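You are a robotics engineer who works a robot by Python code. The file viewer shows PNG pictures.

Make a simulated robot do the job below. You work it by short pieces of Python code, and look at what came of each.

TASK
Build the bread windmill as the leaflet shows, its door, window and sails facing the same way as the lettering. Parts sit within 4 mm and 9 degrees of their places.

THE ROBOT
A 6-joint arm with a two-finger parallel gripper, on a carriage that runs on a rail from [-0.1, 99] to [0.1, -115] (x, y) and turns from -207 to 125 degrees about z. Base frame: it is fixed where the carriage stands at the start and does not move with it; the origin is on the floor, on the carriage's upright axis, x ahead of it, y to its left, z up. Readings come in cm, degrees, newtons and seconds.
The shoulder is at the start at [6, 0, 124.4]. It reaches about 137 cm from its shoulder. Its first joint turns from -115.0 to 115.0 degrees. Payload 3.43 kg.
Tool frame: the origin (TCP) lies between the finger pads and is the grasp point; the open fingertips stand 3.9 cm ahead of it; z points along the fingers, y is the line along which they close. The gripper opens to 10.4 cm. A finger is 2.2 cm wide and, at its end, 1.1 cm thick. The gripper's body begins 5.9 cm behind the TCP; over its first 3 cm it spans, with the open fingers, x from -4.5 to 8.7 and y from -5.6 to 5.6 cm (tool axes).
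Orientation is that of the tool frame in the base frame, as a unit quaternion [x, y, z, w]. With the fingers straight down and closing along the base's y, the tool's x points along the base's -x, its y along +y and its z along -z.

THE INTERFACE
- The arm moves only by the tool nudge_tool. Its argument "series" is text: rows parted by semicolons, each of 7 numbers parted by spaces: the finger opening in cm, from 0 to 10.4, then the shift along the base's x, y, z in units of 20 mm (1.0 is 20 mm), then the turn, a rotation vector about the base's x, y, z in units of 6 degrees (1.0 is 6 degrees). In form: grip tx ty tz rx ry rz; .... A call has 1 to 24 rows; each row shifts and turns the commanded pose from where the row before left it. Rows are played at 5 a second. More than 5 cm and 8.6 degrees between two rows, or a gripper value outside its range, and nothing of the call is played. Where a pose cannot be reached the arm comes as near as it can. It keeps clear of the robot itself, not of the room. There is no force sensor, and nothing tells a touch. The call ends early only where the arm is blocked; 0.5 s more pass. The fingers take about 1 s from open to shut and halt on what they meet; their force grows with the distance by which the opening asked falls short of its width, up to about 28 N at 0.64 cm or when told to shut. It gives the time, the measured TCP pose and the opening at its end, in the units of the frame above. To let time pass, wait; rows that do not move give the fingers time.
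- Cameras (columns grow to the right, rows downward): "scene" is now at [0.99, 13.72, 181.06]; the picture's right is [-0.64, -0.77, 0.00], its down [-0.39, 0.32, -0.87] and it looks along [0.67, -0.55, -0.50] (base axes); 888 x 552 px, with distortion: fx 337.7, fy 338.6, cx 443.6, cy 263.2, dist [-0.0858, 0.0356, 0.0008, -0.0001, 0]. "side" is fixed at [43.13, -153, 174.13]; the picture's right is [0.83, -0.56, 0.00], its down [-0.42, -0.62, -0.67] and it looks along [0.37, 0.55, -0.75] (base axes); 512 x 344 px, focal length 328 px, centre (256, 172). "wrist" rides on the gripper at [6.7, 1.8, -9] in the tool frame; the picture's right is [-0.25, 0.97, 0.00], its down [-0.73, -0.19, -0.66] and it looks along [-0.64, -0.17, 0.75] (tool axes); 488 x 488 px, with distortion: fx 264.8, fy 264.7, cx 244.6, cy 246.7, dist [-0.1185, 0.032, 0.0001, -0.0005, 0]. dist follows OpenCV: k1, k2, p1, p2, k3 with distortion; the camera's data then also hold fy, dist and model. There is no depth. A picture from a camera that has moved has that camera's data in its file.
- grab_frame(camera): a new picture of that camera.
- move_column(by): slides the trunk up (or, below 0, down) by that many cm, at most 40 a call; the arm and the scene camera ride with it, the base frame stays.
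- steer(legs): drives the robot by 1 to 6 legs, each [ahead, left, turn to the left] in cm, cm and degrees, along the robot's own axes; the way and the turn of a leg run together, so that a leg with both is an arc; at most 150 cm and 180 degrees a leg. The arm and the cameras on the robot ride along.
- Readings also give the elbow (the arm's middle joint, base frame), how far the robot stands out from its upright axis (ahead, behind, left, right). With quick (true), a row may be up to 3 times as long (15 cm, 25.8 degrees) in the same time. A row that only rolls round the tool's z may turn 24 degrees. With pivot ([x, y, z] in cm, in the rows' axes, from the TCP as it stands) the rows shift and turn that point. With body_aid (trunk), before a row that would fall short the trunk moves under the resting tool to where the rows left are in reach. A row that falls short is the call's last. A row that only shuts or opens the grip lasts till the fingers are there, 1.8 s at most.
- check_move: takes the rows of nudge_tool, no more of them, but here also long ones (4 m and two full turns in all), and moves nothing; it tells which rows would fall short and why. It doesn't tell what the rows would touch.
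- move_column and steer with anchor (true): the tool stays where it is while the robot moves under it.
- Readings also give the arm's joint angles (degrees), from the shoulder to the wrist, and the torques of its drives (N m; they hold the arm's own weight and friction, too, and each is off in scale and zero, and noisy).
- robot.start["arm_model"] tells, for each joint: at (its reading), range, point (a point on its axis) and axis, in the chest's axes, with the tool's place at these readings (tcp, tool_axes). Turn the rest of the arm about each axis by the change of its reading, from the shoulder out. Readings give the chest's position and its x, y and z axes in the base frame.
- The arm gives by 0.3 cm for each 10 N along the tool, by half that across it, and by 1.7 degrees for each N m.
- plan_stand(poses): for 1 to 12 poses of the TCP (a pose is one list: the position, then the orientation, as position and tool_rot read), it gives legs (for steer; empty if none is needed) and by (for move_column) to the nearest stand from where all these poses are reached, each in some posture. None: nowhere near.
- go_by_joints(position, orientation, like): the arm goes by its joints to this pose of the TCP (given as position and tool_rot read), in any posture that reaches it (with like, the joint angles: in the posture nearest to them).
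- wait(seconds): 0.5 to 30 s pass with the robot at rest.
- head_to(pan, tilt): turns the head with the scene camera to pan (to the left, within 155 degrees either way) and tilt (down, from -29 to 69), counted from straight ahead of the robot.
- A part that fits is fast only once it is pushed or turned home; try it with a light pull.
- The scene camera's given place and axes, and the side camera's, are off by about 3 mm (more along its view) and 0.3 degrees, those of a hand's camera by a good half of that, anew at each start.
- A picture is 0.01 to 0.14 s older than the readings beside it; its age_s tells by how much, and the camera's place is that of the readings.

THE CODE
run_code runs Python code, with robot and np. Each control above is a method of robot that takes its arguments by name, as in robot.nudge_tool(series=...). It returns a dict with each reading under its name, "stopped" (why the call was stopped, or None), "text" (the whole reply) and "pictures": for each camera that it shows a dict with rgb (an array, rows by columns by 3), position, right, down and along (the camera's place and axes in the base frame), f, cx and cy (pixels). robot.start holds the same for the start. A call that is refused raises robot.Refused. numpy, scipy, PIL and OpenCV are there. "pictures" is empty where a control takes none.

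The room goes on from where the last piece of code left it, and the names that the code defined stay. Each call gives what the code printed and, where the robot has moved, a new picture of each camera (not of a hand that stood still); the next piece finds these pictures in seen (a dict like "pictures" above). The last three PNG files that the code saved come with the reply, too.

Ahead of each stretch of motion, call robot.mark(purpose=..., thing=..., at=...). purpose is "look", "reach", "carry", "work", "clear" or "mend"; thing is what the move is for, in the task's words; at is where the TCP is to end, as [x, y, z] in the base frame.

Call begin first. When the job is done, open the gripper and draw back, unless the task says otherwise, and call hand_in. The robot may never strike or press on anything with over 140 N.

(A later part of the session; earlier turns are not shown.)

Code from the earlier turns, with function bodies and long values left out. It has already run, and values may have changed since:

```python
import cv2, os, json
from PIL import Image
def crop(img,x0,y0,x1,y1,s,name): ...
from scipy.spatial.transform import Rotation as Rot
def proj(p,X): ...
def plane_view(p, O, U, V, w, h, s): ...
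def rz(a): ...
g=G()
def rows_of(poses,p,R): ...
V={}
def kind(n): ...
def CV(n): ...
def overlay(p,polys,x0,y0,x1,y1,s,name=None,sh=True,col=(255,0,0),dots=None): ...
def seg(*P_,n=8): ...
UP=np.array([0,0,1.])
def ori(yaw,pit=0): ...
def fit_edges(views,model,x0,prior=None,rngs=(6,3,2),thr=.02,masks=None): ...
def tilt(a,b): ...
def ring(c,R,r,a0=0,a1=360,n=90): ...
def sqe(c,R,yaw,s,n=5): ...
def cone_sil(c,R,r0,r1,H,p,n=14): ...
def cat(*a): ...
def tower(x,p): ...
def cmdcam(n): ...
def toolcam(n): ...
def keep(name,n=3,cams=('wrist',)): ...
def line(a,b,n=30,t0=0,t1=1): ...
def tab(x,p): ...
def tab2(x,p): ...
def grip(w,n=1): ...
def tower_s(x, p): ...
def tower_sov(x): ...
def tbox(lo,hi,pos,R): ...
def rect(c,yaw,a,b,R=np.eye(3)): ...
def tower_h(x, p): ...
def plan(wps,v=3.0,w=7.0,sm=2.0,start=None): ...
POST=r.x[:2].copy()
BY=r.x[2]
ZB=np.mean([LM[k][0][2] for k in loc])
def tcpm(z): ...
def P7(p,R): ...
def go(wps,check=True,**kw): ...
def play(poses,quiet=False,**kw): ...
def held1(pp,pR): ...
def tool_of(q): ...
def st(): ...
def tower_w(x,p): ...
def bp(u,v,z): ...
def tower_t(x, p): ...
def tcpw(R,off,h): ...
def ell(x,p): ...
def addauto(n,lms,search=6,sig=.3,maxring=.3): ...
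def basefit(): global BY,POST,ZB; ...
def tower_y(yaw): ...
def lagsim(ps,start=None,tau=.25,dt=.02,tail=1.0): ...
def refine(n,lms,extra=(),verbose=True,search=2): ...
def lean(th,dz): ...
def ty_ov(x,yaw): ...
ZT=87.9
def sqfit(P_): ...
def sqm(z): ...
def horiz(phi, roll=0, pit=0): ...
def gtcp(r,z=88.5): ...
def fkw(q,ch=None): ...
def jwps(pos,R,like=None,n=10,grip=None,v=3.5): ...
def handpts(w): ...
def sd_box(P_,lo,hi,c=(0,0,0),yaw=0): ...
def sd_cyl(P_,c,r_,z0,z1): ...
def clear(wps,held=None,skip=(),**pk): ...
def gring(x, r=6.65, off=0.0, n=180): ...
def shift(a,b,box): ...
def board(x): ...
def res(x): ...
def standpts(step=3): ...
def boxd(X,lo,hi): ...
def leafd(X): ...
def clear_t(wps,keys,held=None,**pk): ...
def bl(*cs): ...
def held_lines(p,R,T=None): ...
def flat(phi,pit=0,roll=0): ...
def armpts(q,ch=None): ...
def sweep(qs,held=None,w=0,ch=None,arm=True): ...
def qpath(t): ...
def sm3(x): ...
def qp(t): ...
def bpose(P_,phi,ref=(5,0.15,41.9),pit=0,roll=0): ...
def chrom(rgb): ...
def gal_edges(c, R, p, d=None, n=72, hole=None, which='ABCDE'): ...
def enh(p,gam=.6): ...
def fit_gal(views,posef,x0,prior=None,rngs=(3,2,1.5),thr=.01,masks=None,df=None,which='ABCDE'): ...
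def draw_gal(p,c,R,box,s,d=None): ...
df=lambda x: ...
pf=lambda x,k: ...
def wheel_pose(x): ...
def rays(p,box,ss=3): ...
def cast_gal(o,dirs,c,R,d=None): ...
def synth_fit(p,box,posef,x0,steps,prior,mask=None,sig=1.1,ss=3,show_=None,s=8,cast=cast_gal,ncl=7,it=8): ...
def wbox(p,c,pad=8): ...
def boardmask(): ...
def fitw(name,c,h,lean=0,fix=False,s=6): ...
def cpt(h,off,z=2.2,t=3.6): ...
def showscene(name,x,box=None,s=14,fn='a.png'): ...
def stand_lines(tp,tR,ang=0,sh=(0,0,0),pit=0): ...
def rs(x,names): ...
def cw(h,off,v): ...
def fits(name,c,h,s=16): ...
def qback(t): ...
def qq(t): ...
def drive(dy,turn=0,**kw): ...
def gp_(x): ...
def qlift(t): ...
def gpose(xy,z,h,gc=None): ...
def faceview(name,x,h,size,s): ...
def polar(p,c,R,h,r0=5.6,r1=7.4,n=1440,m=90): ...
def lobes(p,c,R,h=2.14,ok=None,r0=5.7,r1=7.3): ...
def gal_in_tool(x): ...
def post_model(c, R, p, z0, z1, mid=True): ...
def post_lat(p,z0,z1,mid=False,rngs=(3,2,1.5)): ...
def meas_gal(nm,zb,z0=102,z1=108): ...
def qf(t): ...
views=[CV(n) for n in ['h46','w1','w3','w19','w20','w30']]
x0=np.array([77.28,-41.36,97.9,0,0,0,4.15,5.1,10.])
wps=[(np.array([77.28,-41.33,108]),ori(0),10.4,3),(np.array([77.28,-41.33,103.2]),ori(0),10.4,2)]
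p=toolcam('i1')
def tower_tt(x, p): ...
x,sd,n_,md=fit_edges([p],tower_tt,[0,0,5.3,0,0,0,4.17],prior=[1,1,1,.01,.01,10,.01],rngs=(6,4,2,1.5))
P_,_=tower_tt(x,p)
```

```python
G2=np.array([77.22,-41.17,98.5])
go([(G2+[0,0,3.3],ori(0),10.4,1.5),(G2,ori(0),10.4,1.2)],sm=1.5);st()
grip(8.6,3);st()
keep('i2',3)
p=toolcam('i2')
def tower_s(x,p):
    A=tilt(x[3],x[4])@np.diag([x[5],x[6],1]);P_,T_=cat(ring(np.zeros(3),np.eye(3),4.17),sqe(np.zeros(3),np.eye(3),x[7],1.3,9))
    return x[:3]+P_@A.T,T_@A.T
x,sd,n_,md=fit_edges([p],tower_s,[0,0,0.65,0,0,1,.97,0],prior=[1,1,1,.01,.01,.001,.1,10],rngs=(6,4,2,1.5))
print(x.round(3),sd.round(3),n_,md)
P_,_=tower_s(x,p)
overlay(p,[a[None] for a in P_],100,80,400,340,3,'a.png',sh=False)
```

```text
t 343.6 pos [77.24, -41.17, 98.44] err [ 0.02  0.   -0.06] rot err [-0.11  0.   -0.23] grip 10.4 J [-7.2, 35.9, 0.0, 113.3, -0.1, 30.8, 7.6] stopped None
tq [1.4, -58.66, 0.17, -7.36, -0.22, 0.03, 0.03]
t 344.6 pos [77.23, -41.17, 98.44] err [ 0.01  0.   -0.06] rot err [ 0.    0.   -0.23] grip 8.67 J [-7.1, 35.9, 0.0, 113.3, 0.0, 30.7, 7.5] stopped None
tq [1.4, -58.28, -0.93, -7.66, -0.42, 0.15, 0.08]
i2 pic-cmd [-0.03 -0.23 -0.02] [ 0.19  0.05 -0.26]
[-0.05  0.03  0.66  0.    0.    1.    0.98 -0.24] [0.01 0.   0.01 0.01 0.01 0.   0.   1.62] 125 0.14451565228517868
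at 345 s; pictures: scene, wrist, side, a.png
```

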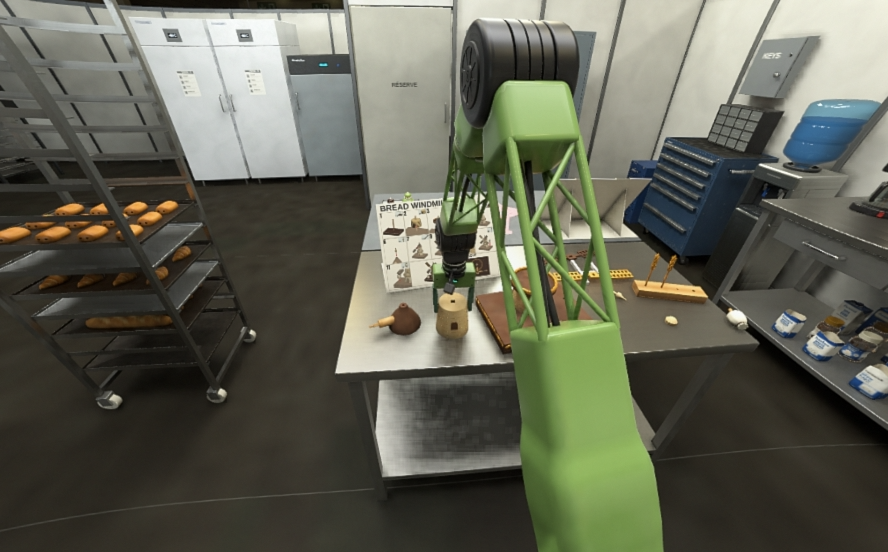

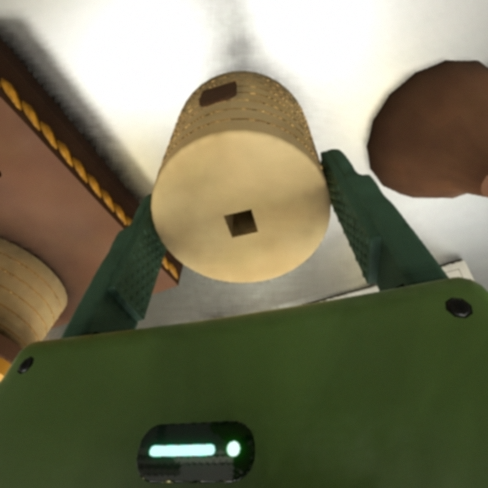

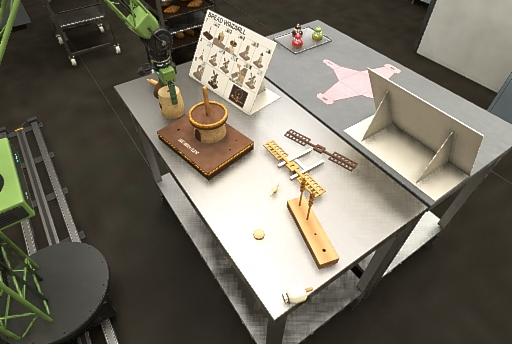

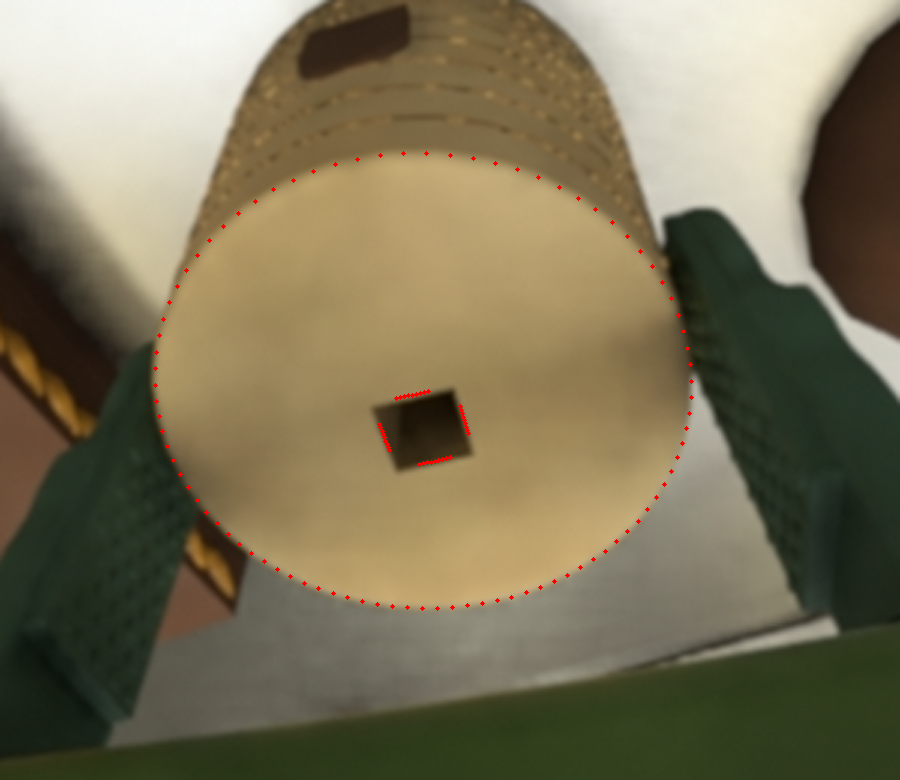

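```python
grip(8.07,3);st()
keep('i3',3)
p=toolcam('i3')
x,sd,n_,md=fit_edges([p],tower_s,[0,0,0.65,0,0,1,.95,0],prior=[1,1,1,.01,.01,.001,.1,10],rngs=(6,4,2,1.5))
print(x.round(3),sd.round(3),n_,md, 'F',44*(g.last['grip_width']-8.07), 'sy %.4f'%x[6])
```

```text
t 345.6 pos [77.22, -41.17, 98.43] err [ 0.    0.   -0.07] rot err [ 0.    0.   -0.23] grip 8.36 J [-7.1, 35.9, 0.0, 113.4, 0.0, 30.7, 7.4] stopped None
tq [1.53, -58.99, -0.02, -7.84, -0.06, -0.39, 0.1]
i3 pic-cmd [-0.03 -0.23 -0.04] [ 0.21  0.07 -0.25]
[-0.05  0.03  0.65  0.    0.    1.    0.94 -0.5 ] [0.01 0.   0.01 0.01 0.01 0.   0.   1.68] 122 0.18065867633542143 F 12.759999999999962 sy 0.9442
at 346 s; pictures: scene, wrist, side
```

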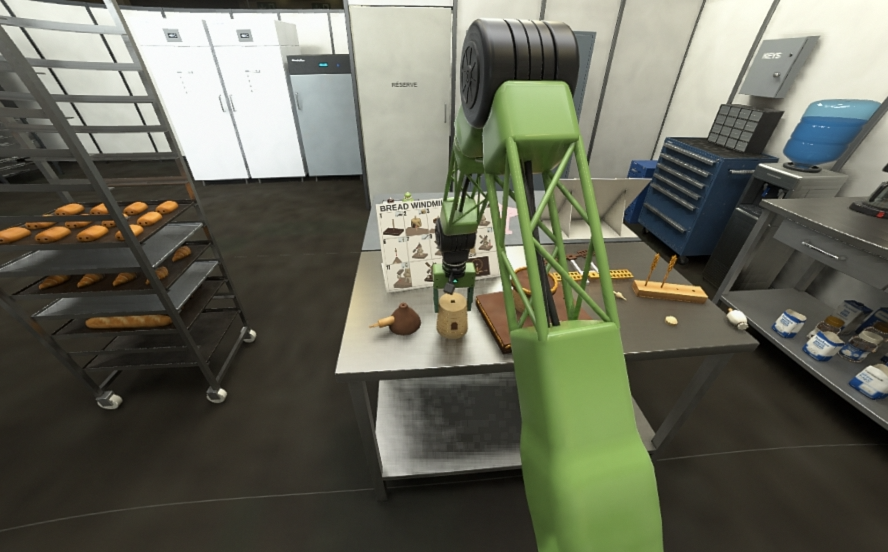

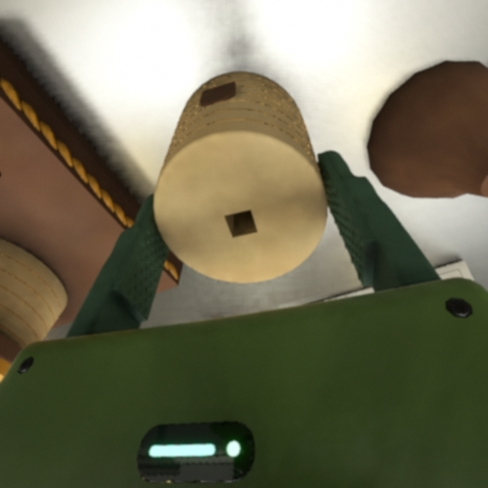

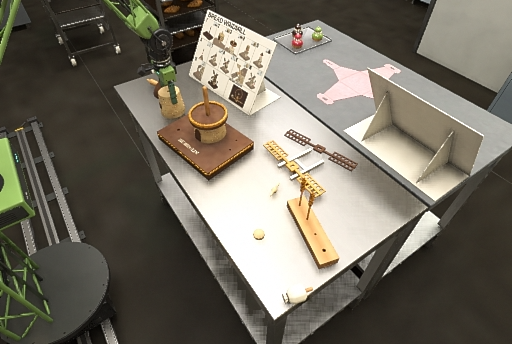

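```python
robot.mark(purpose='carry',thing='upper tower',at=[81.86,-66.27,110.9])
go([(G2+[0,0,2.0],ori(0),None,.6)],sm=2);st()
keep('i4',3)
p=toolcam('i4')
x,sd,n_,md=fit_edges([p],tower_s,[0,0,0.65,0,0,1,.945,0],prior=[1,1,1,3,3,.001,.1,10],rngs=(6,4,2,1.5))
print(x.round(3),sd.round(3),n_,md, 'F',44*(g.last['grip_width']-8.07), 'sy %.4f'%x[6])
p=toolcam('i3')
x,sd,n_,md=fit_edges([p],tower_s,[0,0,0.65,0,0,1,.945,0],prior=[1,1,1,3,3,.001,.1,10],rngs=(6,4,2,1.5))
print(x.round(3),sd.round(3),n_,md, 'sy %.4f'%x[6])
```

```text
t 347.0 pos [77.05, -41.17, 100.51] err [-0.17  0.    0.01] rot err [ 0.    0.11 -0.23] grip 8.41 J [-7.1, 34.5, 0.0, 112.7, 0.0, 32.8, 7.5] stopped None
tq [1.9, -60.62, -0.01, -8.64, -0.3, 0.14, -0.03]
i4 pic-cmd [ 0.   -0.15 -0.01] [ 0.11  0.04 -0.28]
[ 0.03  0.08  0.49  0.54  1.26  1.    0.93 -0.47] [0.01 0.01 0.03 0.14 0.21 0.   0.   1.69] 124 0.1335796669841508 F 14.959999999999994 sy 0.9266
[ 0.03  0.07  0.49  0.5   1.31  1.    0.93 -1.09] [0.01 0.01 0.03 0.15 0.2  0.   0.   1.56] 125 0.13857781038548567 sy 0.9266
at 347 s; pictures: scene, wrist, side
```

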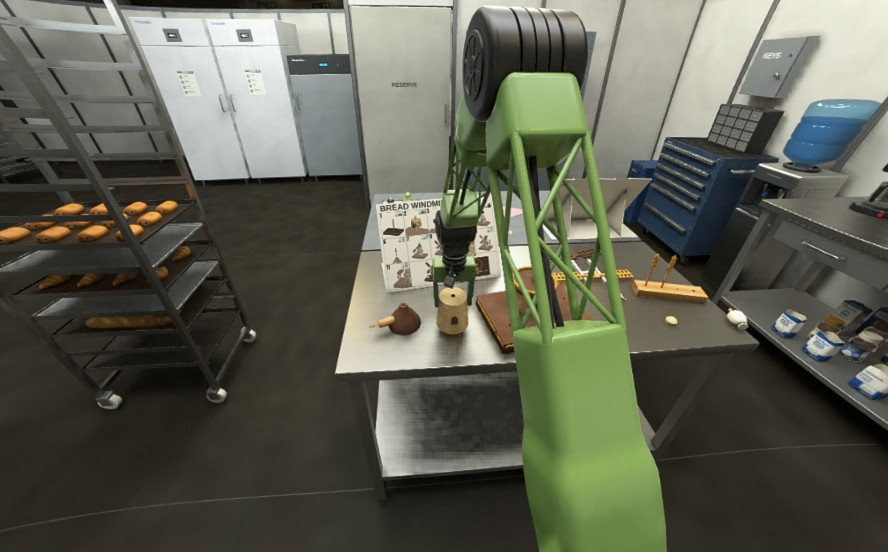

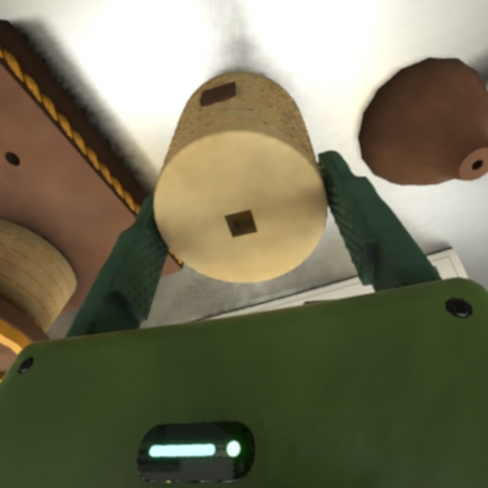

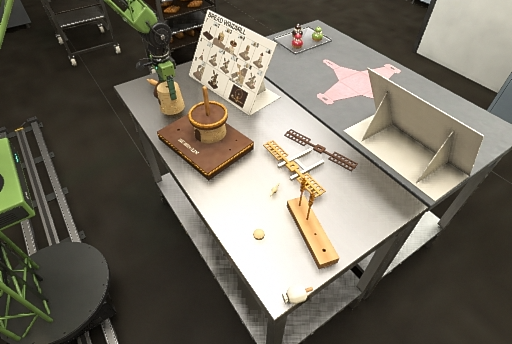

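```python
a=np.radians(np.arange(0,360,15));HT2=np.vstack([np.c_[np.cos(a)*r,np.sin(a)*r,0*a+z] for r,z in[(5.1,10.6),(3,10.6),(4.6,5.6),(4.17,.6)]])
Rt=ori(10.7)
wps=[(np.array([77.4,-41.5,104]),ori(0),None,1.5),(np.array([78.2,-45,117]),ori(3),None,2.2),(np.array([79.8,-54,125.2]),ori(7),None,2.2),(np.array([81.5,-64,125.2]),Rt,None,2.0),(np.array([*POST,124.6]),Rt,None,1.0)]
clear(wps,held=HT2,skip=('t2',),sm=3)
go(wps,sm=3);st()
keep('i5',3,('wrist','scene','side'))
p=toolcam('i5')
x,sd,n_,md=fit_edges([p],tower_s,[0,0,0.65,0,0,1,.945,0],prior=[1,1,1,.01,.01,.001,.1,10],rngs=(6,4,2,1.5))
print(x.round(3),sd.round(3),n_,md, 'sy %.4f'%x[6])
p=CV('i5_scene');u,v=proj(p,np.array([[*POST,112]]))[0].astype(int);crop(p['rgb'],u-40,v-60,u+40,v+60,8,'a.png')
p=CV('i5_side');u,v=proj(p,np.array([[*POST,112]]))[0].astype(int);crop(p['rgb'],u-40,v-60,u+40,v+60,8,'b.png')
```

```text
25 rows; clearance {'table': (2.0, 0.0), 'base': (4.92, 0.9), 'post': (2.23, 4.5), 'cap': (3.07, 0.0)}
t 352.8 pos [81.81, -66.23, 124.63] err [-0.05  0.04  0.03] rot err [ 0.1   0.12 -0.26] grip 8.41 J [12.0, 26.3, 0.0, 91.9, 0.0, 61.9, -22.5] stopped None
tq [1.95, -57.73, -0.32, -13.7, -0.37, 0.29, 0.07]
i5 pic-cmd [ 0.03 -0.14  0.02] [ 0.24  0.11 -0.2 ]
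[-0.04  0.04  0.64  0.    0.    1.    0.94 -0.7 ] [0.01 0.   0.01 0.01 0.01 0.   0.   1.75] 123 0.16940829448984418 sy 0.9419
at 353 s; pictures: scene, wrist, side, a.png, b.png
```

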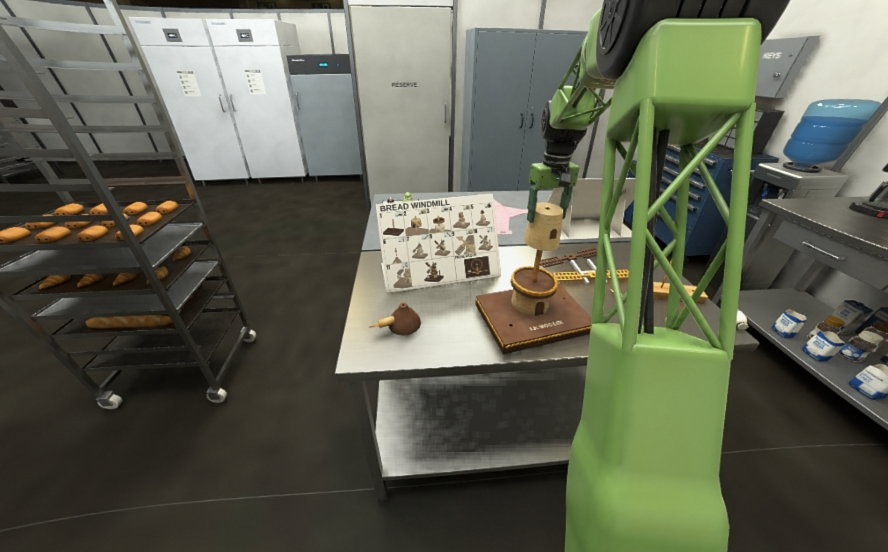

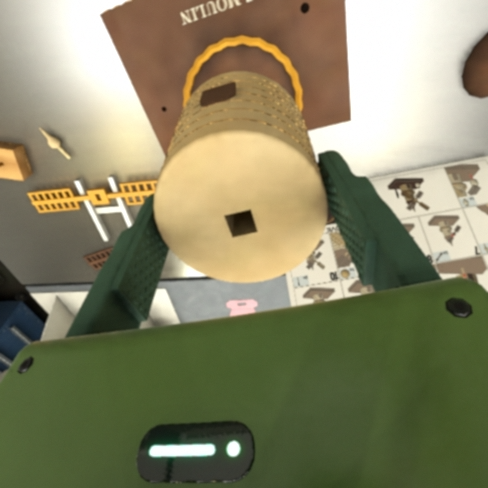

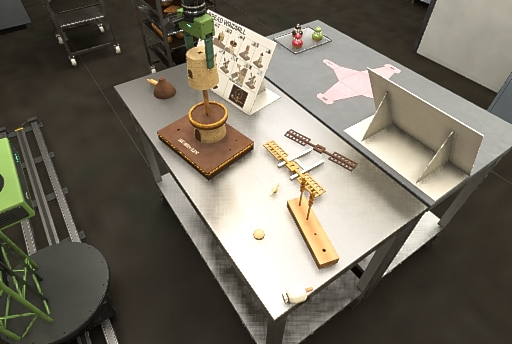

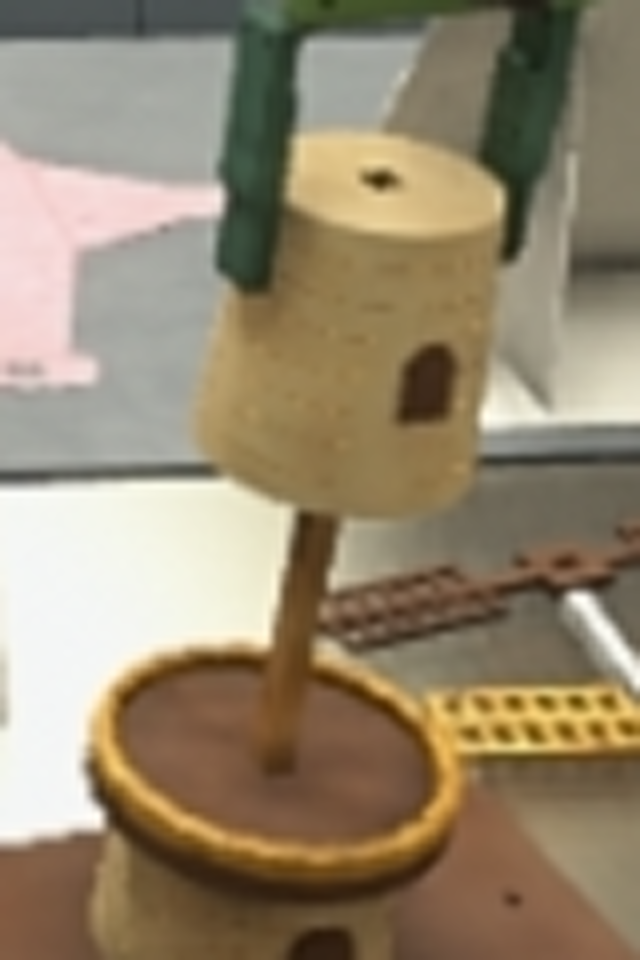

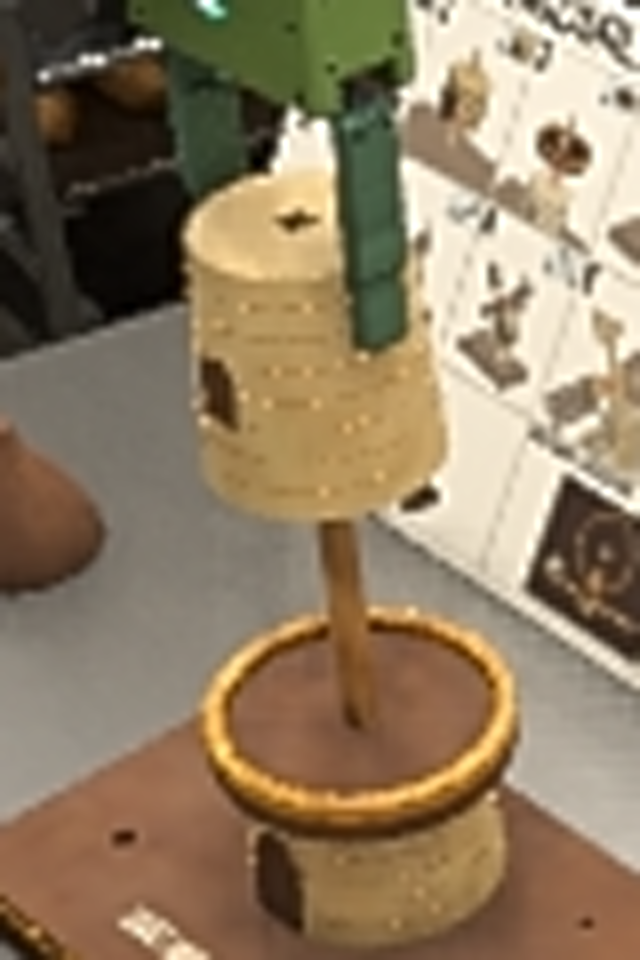

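```python
def t2_w(c,R,p,yaw=BY,sy=.944,parts=(1,1,1)):
    A=R@rz(yaw)@np.diag([1,sy,1]);q={'position':np.linalg.solve(A,p['position']-c)}
    L=[]
    if parts[0]: L.append(ring(np.zeros(3),np.eye(3),4.17))
    if parts[1]: L.append(cone_sil(np.zeros(3),np.eye(3),4.17,5.1,10,q))
    P_,T_=cat(*L);return c+P_@A.T,T_@A.T
def t2_lat(n,ztop,show_=None):
    p=CV(n);xp,sdp,npp,l,d=post_lat(p,101.8,min(ztop-10-6.0,111))
    def mod(x,p):
        c=np.array([*POST,ztop])+l*x[0]+UP*x[1]
        R=Rot.from_rotvec(d*np.radians(x[2])).as_matrix()
        P_,T_=t2_w(c,R,p)
        # drop points hidden by the fingers
        uv=proj(p,P_);ok=np.ones(len(uv),bool)
        return P_,T_
    x,sd,n_,md=fit_edges([p],mod,[0,0,0],prior=[1,1,1.],rngs=(2.5,2,1.5))
    R=Rot.from_rotvec(d*np.radians(x[2])).as_matrix();bot=x[0]+(R@[0,0,-10])@l
    x2,sd2,_,_=fit_edges([p],mod,[0,0,0],prior=[1,1,.01],rngs=(2.5,2,1.5))
    print(n,'post',xp[0].round(3),sdp[0].round(3),'tower top,dz,tilt',x.round(3),sd.round(3),n_,'bottom',bot.round(3),'upright',x2.round(3),'l',l.round(2))
    if show_:
        u,v=proj(p,np.array([[*POST,ztop-8]]))[0].astype(int);overlay(p,[a[None] for a in mod(x2,p)[0]],u-30,v-40,u+30,v+50,10,show_)
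    return l,x2[0]-xp[0],bot-xp[0]
A=[t2_lat('i5_scene',124.0,'a.png'),t2_lat('i5_side',124.0,'b.png')]
L=np.array([a[0][:2] for a in A]);print('upright',np.linalg.solve(L,[a[1] for a in A]),'bottom',np.linalg.solve(L,[a[2] for a in A]))
p=cmdcam('i5')
def pl(x,p):
    o=np.array([x[0],x[1],x[2]]);c=np.array([*POST,0])
    W=lambda u,v:c+o+rz(BY+x[3])@np.array([u,v,ZB])
    hs=[]
    for h,r in(((72.63,-57.89),.5),((83.13,-78.23),.3)):
        hs.append(ring(c+o+rz(x[3])@(np.array([*h,ZB])-c),np.eye(3),r,n=16))
    return cat(seg(W(-13.5,-15),W(-3,-15)),seg(W(-13.5,15),W(6,15)),seg(W(7.5,14),W(7.5,10)),seg(W(-14.5,-14),W(-14.5,-10)),*hs)
x,sd,n_,md=fit_edges([p],pl,[0,0,0,0],prior=[1,1,1,1],rngs=(4,3,2));print(x.round(2),sd.round(2),n_,md)
overlay(p,[a[None] for a in pl(x,p)[0]],90,0,370,160,3,'c.png')
```

```text
i5_scene post 0.084 0.015 tower top,dz,tilt [ 0.01 -0.18  0.18] [0.02 0.01 0.21] 130 bottom 0.042 upright [ 0.02 -0.18  0.  ] l [0.4  0.92 0.  ]
i5_side post -0.04 0.022 tower top,dz,tilt [-0.06 -0.15 -0.1 ] [0.03 0.02 0.25] 127 bottom -0.078 upright [-0.07 -0.15 -0.  ] l [-0.91  0.41  0.  ]
upright [ 0.   -0.07] bottom [ 0.02 -0.05]
[ 0.14  0.   -0.11  0.32] [0.02 0.02 0.09 0.1 ] 28 0.24583474422757512
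at 353 s; pictures: a.png, b.png, c.png
```

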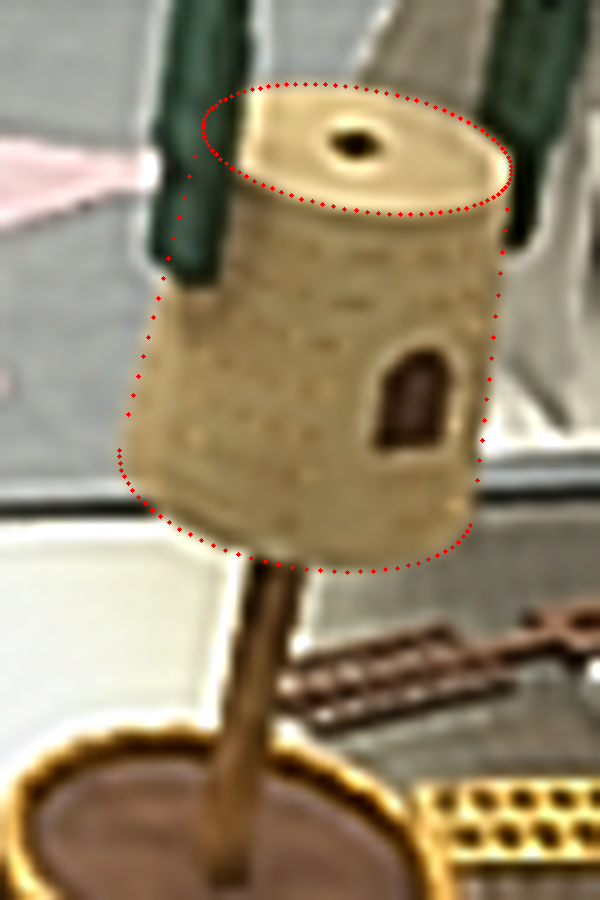

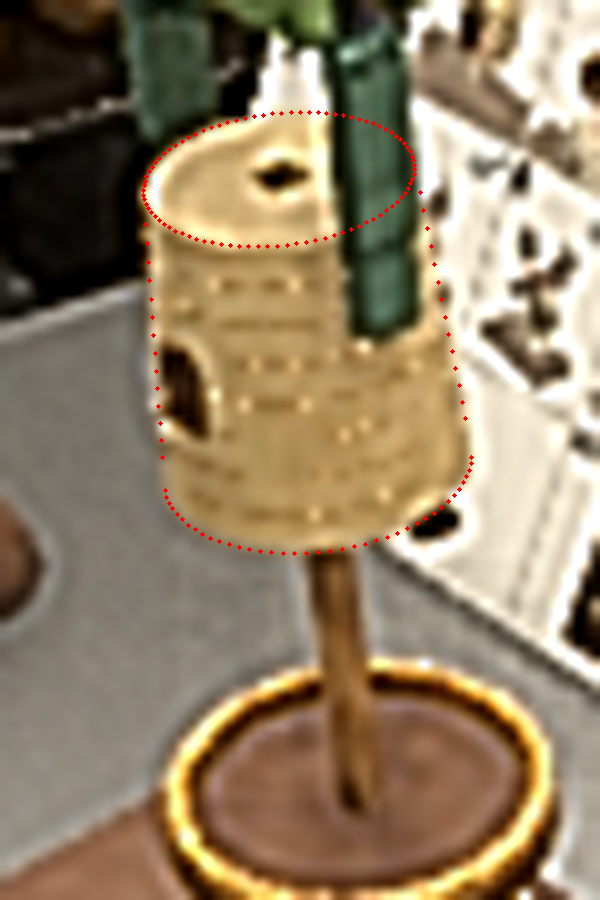

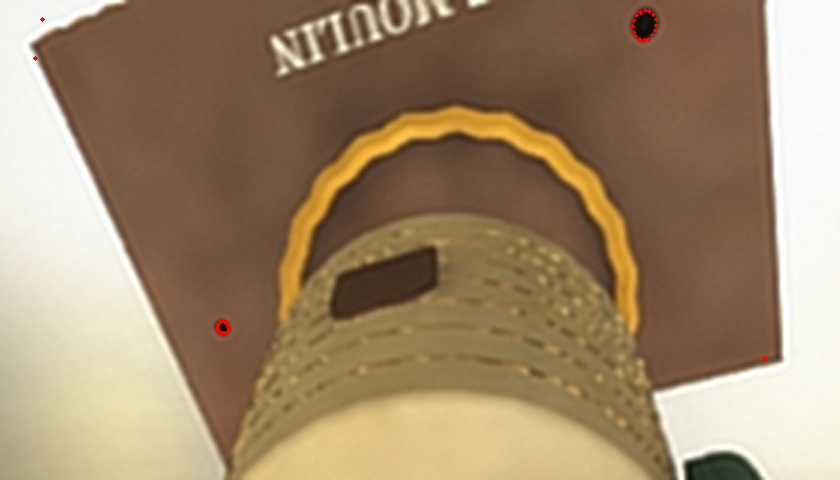

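```python
PA=np.array(POST)+[.03,.04]
def t2chk(n,cams=('wrist',)):
    keep(n,2,cams);p=toolcam(n)
    x,sd,n_,md=fit_edges([p],tower_s,[0,0,0.65,0,0,1,.945,0],prior=[1,1,1,.01,.01,.001,.1,10],rngs=(8,4,2,1.5))
    print('top in tool',x[:3].round(2),'yaw',x[7].round(2),'sy %.4f'%x[6],n_,round(md,2));st()
go([(np.array([*PA,123.1]),Rt,None,1.0),(np.array([*PA,121.5]),Rt,None,.4)],sm=1.5)
t2chk('i6')
```

```text
t 354.6 pos [81.85, -66.28, 121.52] err [-0.04 -0.05  0.02] rot err [ 0.21  0.25 -0.26] grip 8.34 J [12.1, 27.5, 0.0, 94.0, 0.1, 58.7, -22.5] stopped None
i6 pic-cmd [ 0.01 -0.2   0.05] [ 0.32  0.2  -0.17]
top in tool [-0.03  0.04  0.58] yaw -0.89 sy 0.9325 122 0.26
tq [1.34, -59.06, 0.26, -13.0, -0.49, 0.0, -0.17]
at 355 s; pictures: scene, wrist, side
```

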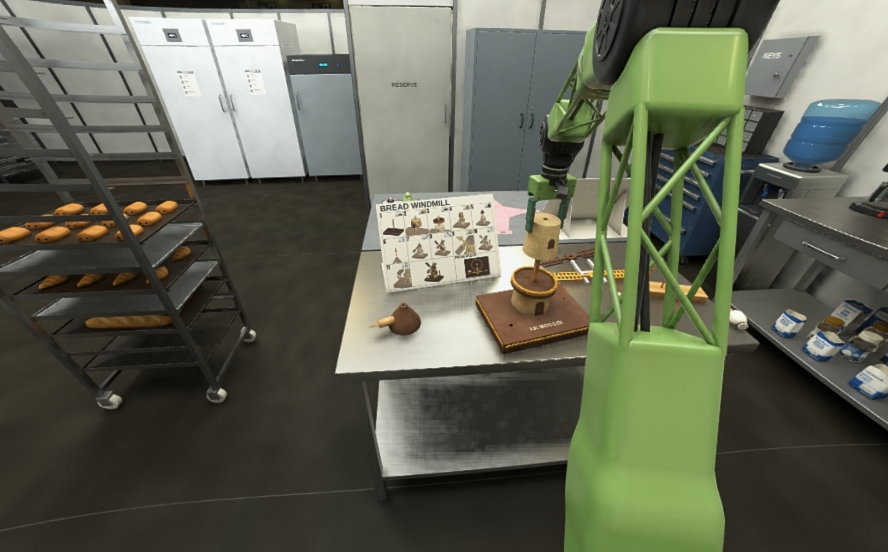

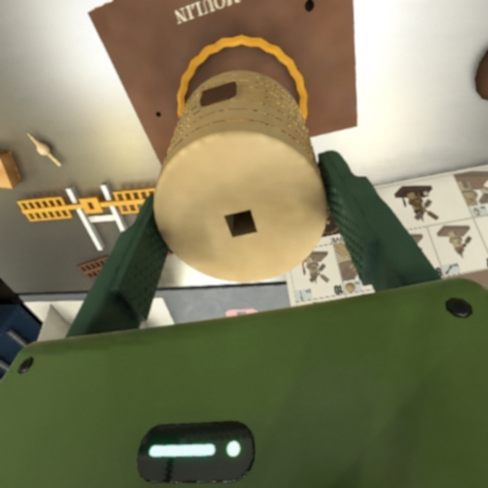

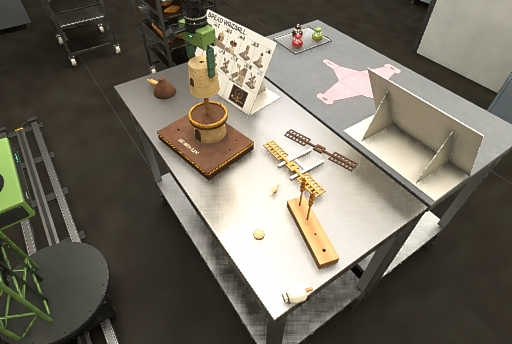

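```python
def feat_shift(a,b,boxes):
    out=[]
    for (x0,y0,x1,y1) in boxes:
        A=cv2.cvtColor(V[a]['rgb'],cv2.COLOR_RGB2GRAY).astype(np.float32);B=cv2.cvtColor(V[b]['rgb'],cv2.COLOR_RGB2GRAY).astype(np.float32)
        w=np.eye(2,3,dtype=np.float32);w[0,2]=x0;w[1,2]=y0
        try:
            _,w=cv2.findTransformECC(A[y0:y1,x0:x1],B,w,cv2.MOTION_TRANSLATION,(3,80,1e-5),None,3);out.append((w[:,2]-[x0,y0]).round(2))
        except Exception as e: out.append(None)
    return out
BX=[(218,204,264,244),(197,80,242,110)]
print(feat_shift('i5','i6',BX),feat_shift('i3','i5',BX))
go([(np.array([*PA,118.0]),Rt,None,.6)],sm=1.5)
t2chk('i7');print(feat_shift('i5','i7',BX))
```

```text
[array([-0.33,  0.11]), array([ 0.  , -0.27])] [array([-0.05,  0.2 ]), array([1.56, 1.21])]
t 356.7 pos [81.84, -66.21, 117.86] err [-0.05  0.02 -0.14] rot err [ 0.1   0.12 -0.15] grip 8.34 J [12.0, 28.8, 0.0, 96.6, 0.1, 54.6, -22.6] stopped None
i7 pic-cmd [ 0.03 -0.11 -0.11] [ 0.16  0.01 -0.11]
top in tool [-0.1   0.02  0.64] yaw -0.51 sy 0.9364 99 0.14
tq [1.42, -59.58, 0.2, -12.88, -0.37, 0.48, 0.11]
[array([-0.05,  0.3 ]), array([-0.09, -1.19])]
at 357 s; pictures: scene, wrist, side
```

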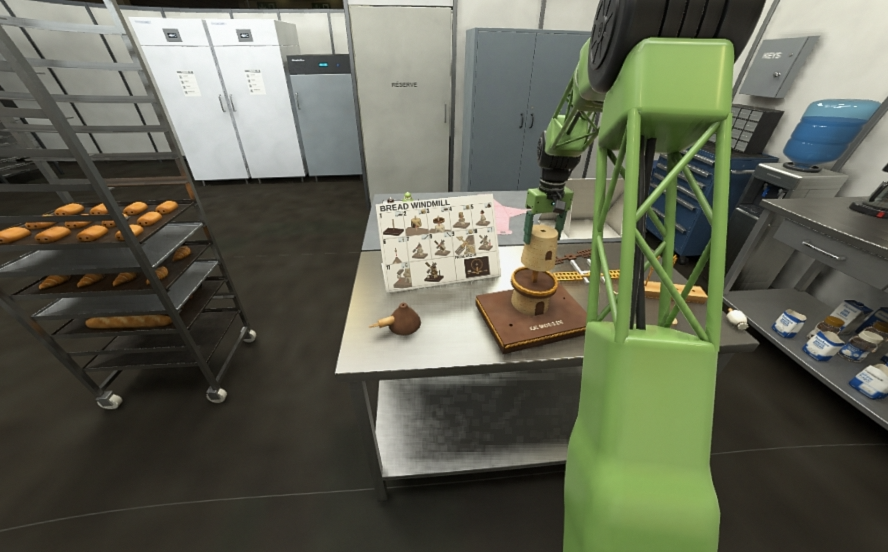

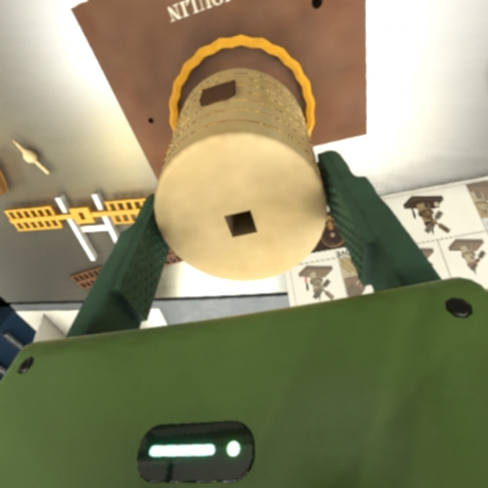

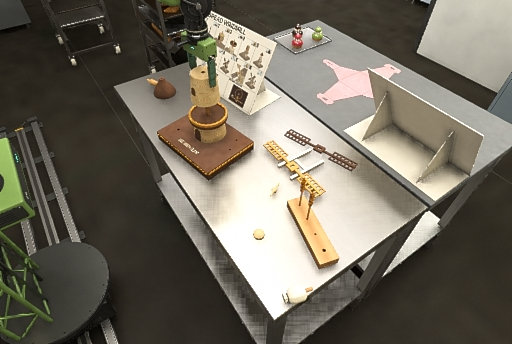

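```python
go([(np.array([*PA,114.3]),Rt,None,.7)],sm=1.5)
t2chk('i8');s=feat_shift('i5','i8',BX);print(s)
if s[0] is not None and np.abs(s[0]).max()<1.5:
    go([(np.array([*PA,111.15]),Rt,None,.6)],sm=1.5)
    t2chk('i9',('wrist','scene','side'));print(feat_shift('i5','i9',BX))
```

```text
t 358.3 pos [81.74, -66.26, 114.37] err [-0.15 -0.03  0.07] rot err [-0.1  -0.12 -0.15] grip 8.32 J [12.1, 30.3, 0.0, 99.0, 0.1, 50.7, -22.6] stopped None
i8 pic-cmd [-0.03  0.02  0.09] [ 0.24 -0.07 -0.1 ]
top in tool [-0.1   0.    0.81] yaw -0.47 sy 0.9475 116 0.19
tq [5.94, -60.04, -0.37, -12.13, -0.74, -0.26, 0.02]
[array([-0.25, -0.61]), array([ 0.35, -0.94])]
t 360.0 pos [81.67, -66.28, 111.13] err [-0.22 -0.05 -0.02] rot err [ 0.01 -0.11 -0.03] grip 8.33 J [12.1, 31.8, 0.0, 100.6, 0.1, 47.5, -22.7] stopped None
i9 pic-cmd [-0.11 -0.12  0.15] [ 0.15 -0.    0.01]
top in tool [-0.04  0.03  0.77] yaw -5.71 sy 0.9427 110 0.17
tq [4.6, -60.94, -0.16, -11.65, -1.32, -0.66, 0.16]
[array([-1.4 , -3.95]), array([ 0.75, -0.69])]
at 360 s; pictures: scene, wrist, side
```

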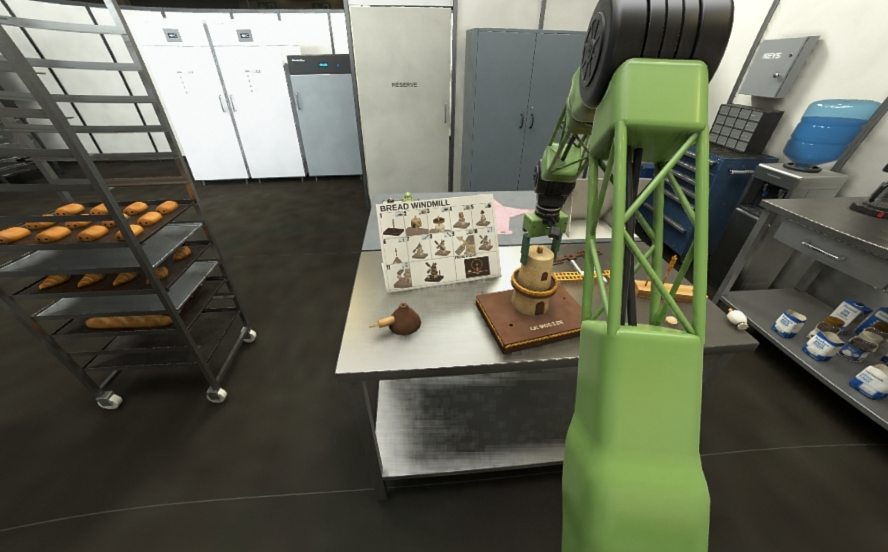

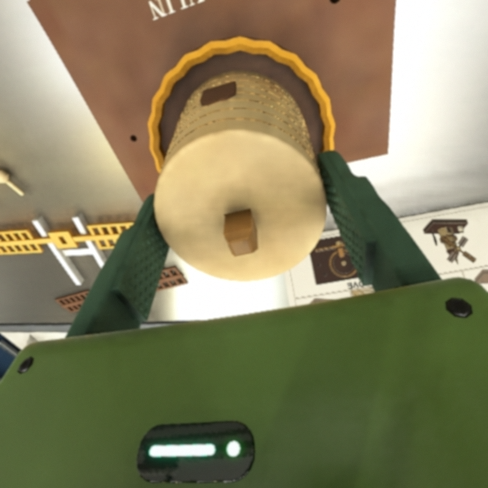

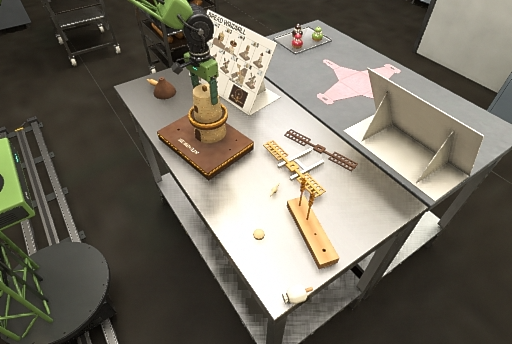

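```python
robot.mark(purpose='clear',thing='upper tower',at=[81.89,-66.23,111.15])
grip(10.4,2);st()
keep('i10',3,('wrist','scene','side'))
p=toolcam('i10')
x,sd,n_,md=fit_edges([p],lambda x,p:ring(x[:3],np.eye(3),4.17),[0,0,0.85],prior=[1,1,1],rngs=(8,4,2,1.5));print(x,sd,n_)
CP=np.array([79.84,-26.97,92.])
ims=[]
for n in V:
    try:
        p=CV(n)
        if 'position' not in p: continue
        d=CP-np.array(p['position']);z=d@np.array(p['along'])
        if z<5: continue
        uv=proj(p,CP[None])[0];H_,W_=p['rgb'].shape[:2]
        if 20<uv[0]<W_-20 and 20<uv[1]<H_-20 and z/np.linalg.norm(d)>.6 and kind(n)=='wrist': print(n,uv.round(),'dist',np.linalg.norm(d).round(),'elev',np.degrees(np.arcsin(-d[2]/np.linalg.norm(d))).round(),'az',np.degrees(np.arctan2(d[1],d[0])).round())
    except Exception as e: pass
```

```text
t 360.7 pos [81.67, -66.31, 111.13] err [-0.22 -0.08 -0.02] rot err [-0.1  -0.12 -0.03] grip 10.4 J [12.0, 31.8, 0.0, 100.6, 0.1, 47.6, -22.7] stopped None
tq [1.29, -57.35, -0.21, -9.51, -0.28, 0.14, 0.16]
i10 pic-cmd [-0.11 -0.15  0.15] [ 0.15 -0.    0.02]
[0.02 0.05 1.02] [0.01 0.01 0.01] 90
w0 [104. 219.] dist 53.0 elev 46.0 az -58.0
w1 [374. 153.] dist 45.0 elev 57.0 az 38.0
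w24 [249. 393.] dist 60.0 elev 19.0 az 86.0
w25 [ 72. 301.] dist 61.0 elev 17.0 az 95.0
w26 [ 69. 308.] dist 60.0 elev 16.0 az 95.0
w27 [ 58. 367.] dist 58.0 elev 19.0 az 92.0
w28 [ 58. 365.] dist 58.0 elev 19.0 az 91.0
w29 [ 62. 357.] dist 59.0 elev 20.0 az 91.0
w30 [265. 278.] dist 62.0 elev 40.0 az 92.0
w31 [232. 303.] dist 60.0 elev 18.0 az 91.0
w32 [237. 388.] dist 56.0 elev 20.0 az 90.0
w33 [236. 381.] dist 58.0 elev 21.0 az 90.0
w34 [267. 277.] dist 62.0 elev 40.0 az 91.0
w35 [268. 284.] dist 60.0 elev 39.0 az 91.0
w36 [269. 340.] dist 53.0 elev 28.0 az 91.0
w37 [255. 251.] dist 55.0 elev 16.0 az 92.0
w38 [256. 247.] dist 56.0 elev 18.0 az 92.0
g1 [377. 448.] dist 105.0 elev 8.0 az 103.0
g2 [371. 467.] dist 105.0 elev 6.0 az 104.0
h40 [415. 279.] dist 58.0 elev 23.0 az 80.0
h41 [389. 234.] dist 59.0 elev 20.0 az 84.0
h42 [376. 237.] dist 58.0 elev 18.0 az 84.0
h43 [332. 246.] dist 56.0 elev 9.0 az 84.0
h44 [319. 240.] dist 58.0 elev 6.0 az 82.0
h46 [389.  73.] dist 42.0 elev 63.0 az 60.0
i1 [429. 130.] dist 26.0 elev 53.0 az 53.0
i2 [464. 157.] dist 22.0 elev 45.0 az 52.0
i3 [465. 157.] dist 22.0 elev 45.0 az 52.0
i4 [446. 145.] dist 24.0 elev 49.0 az 52.0
at 361 s; pictures: scene, wrist, side
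```

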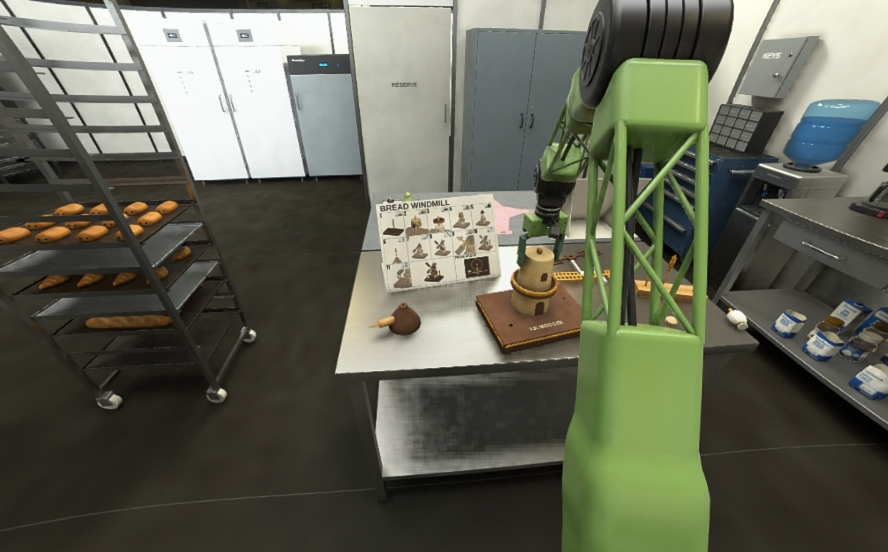

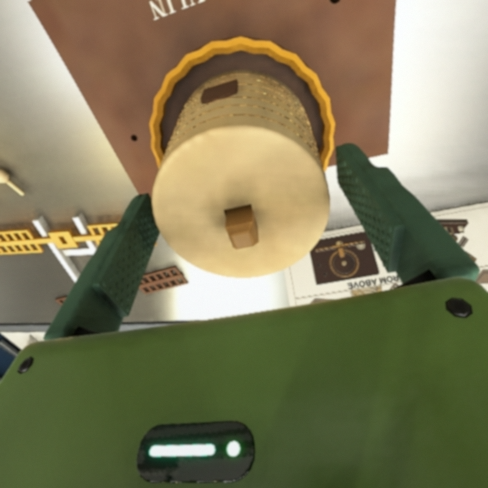

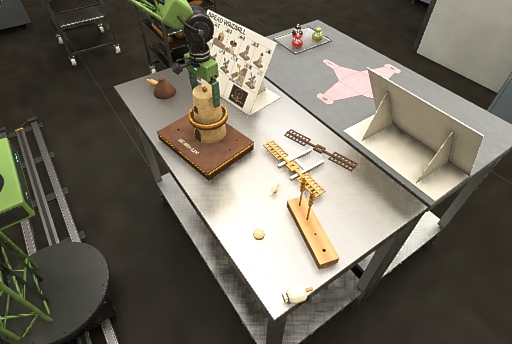

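```python
def tile(names,c,half,s=240,cols=3,name='a.png',polys=None,sh=False):
    T=[]
    for n in names:
        p=CV(n);o=np.array(p['position']);d=c-o;D=np.linalg.norm(d);d/=D
        r=np.cross(d,UP);r/=np.linalg.norm(r);dn=np.cross(d,r)
        k=s/(2*half)
        im=plane_view(p,c-r*half-dn*half,r,dn,2*half,2*half,k).copy()
        if polys is not None:
            for P_ in (polys(p) if callable(polys) else polys):
                q=P_-o;q=q*(D/(q@d))[:,None]+o-c;uv=np.c_[(q@r+half)*k,(q@dn+half)*k]
                if len(uv)==1: cv2.circle(im,tuple((uv[0]*16).round().astype(int)),16,(255,0,0),-1,cv2.LINE_AA,4)
                else: cv2.polylines(im,[(uv*16).round().astype(np.int32)],False,(255,0,0),1,cv2.LINE_AA,4)
        cv2.putText(im,n,(3,14),0,.5,(0,0,255),1);T.append(im[:s,:s] if im.shape[0]>=s else cv2.resize(im,(s,s)))
    while len(T)%cols: T.append(np.zeros_like(T[0]))
    Image.fromarray(np.vstack([np.hstack(T[i:i+cols]) for i in range(0,len(T),cols)])).save(name)
tile(['w0','w1','h46','i1','w30','h40','h43','h44','w25','i10_scene','i10_side','w1_scene'],np.array([79,-25,91.5]),10,s=360,cols=4)
```

```text
at 361 s; pictures: a.png
```

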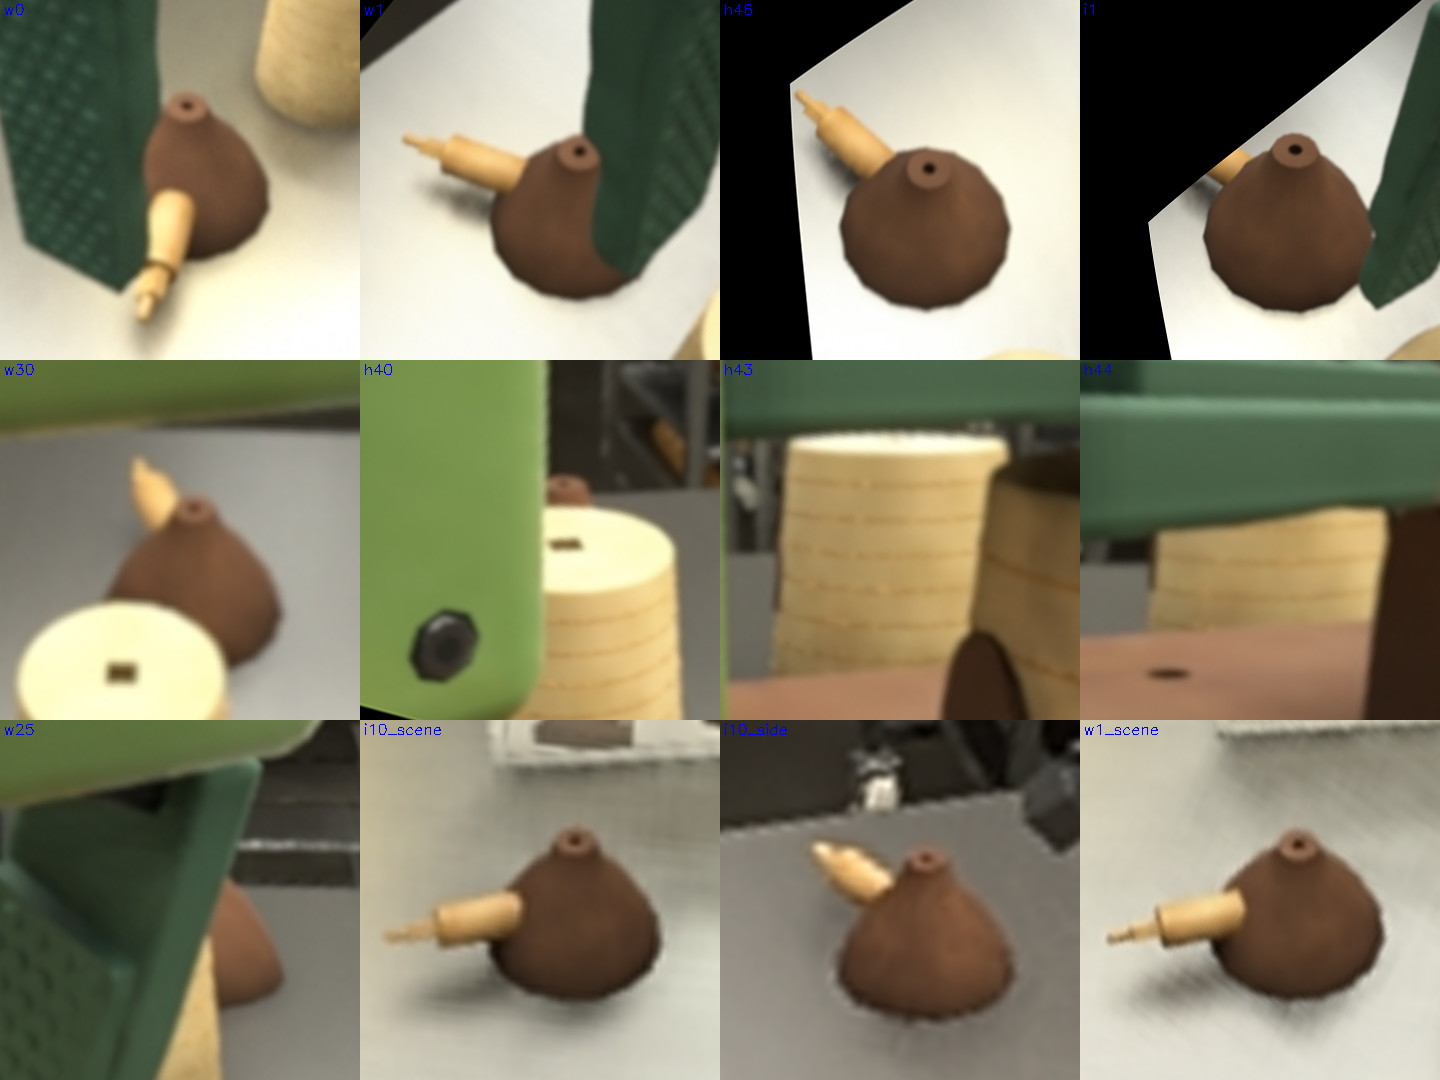

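```python
tile(['w24','w25','w26','w27','w28','w29','w31','w32','w33','w34','w35','w36','w37','w38','g1','g2','h41','h42'],np.array([79.84,-26.97,91.5]),8,s=240,cols=6,name='a.png')
from scipy.interpolate import PchipInterpolator
ZK=np.array([0,1.2,2.4,3.6,4.8,6.0,7.3])
def rev_sil(c,zs,rs,p,n=36,facet=False):
    f=PchipInterpolator(zs,rs);o=np.array(p['position'])-c;D=np.hypot(o[0],o[1]);ph=np.arctan2(o[1],o[0]);P_=[];T_=[]
    for s in(-1,1):
        for z in np.linspace(zs[0]+.05,zs[-1]-.05,n):
            r=float(f(z));k=float(f(z,1));q=(r+k*(o[2]-z))/D
            ok=abs(q)<1;a=ph+s*np.arccos(np.clip(q,-1,1));e=np.array([np.cos(a),np.sin(a),0])
            P_.append(c+e*r+UP*z if ok else np.full(3,np.nan));t=e*k+UP;T_.append(t/np.linalg.norm(t))
    return np.array(P_),np.array(T_)
def capm(x,p):
    c=np.array([x[0],x[1],ZT]);zs=ZK/7.3*x[2];o=np.array(p['position'])-c;ph=np.degrees(np.arctan2(o[1],o[0]))
    P_,T_=cat(rev_sil(c,zs,x[3:10],p),ring(c,np.eye(3),x[3],ph-95,ph+95,30),ring(c+UP*x[2],np.eye(3),x[9],ph+90,ph+270,12))
    return P_,T_
xc0=np.array([79.84,-26.97,7.3,5.05,4.7,4.2,3.5,2.7,1.7,1.25])
tile(['w0','w1','h46','i1','w30','w25','w34','i10_scene','i10_side','w1_scene','h39_scene','w35'],np.array([79.84,-26.97,91.5]),7,s=360,cols=4,name='b.png',polys=lambda p:[a[None] for a in capm(xc0,p)[0] if np.isfinite(a).all()])
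```

```text
at 361 s; pictures: a.png, b.png
```

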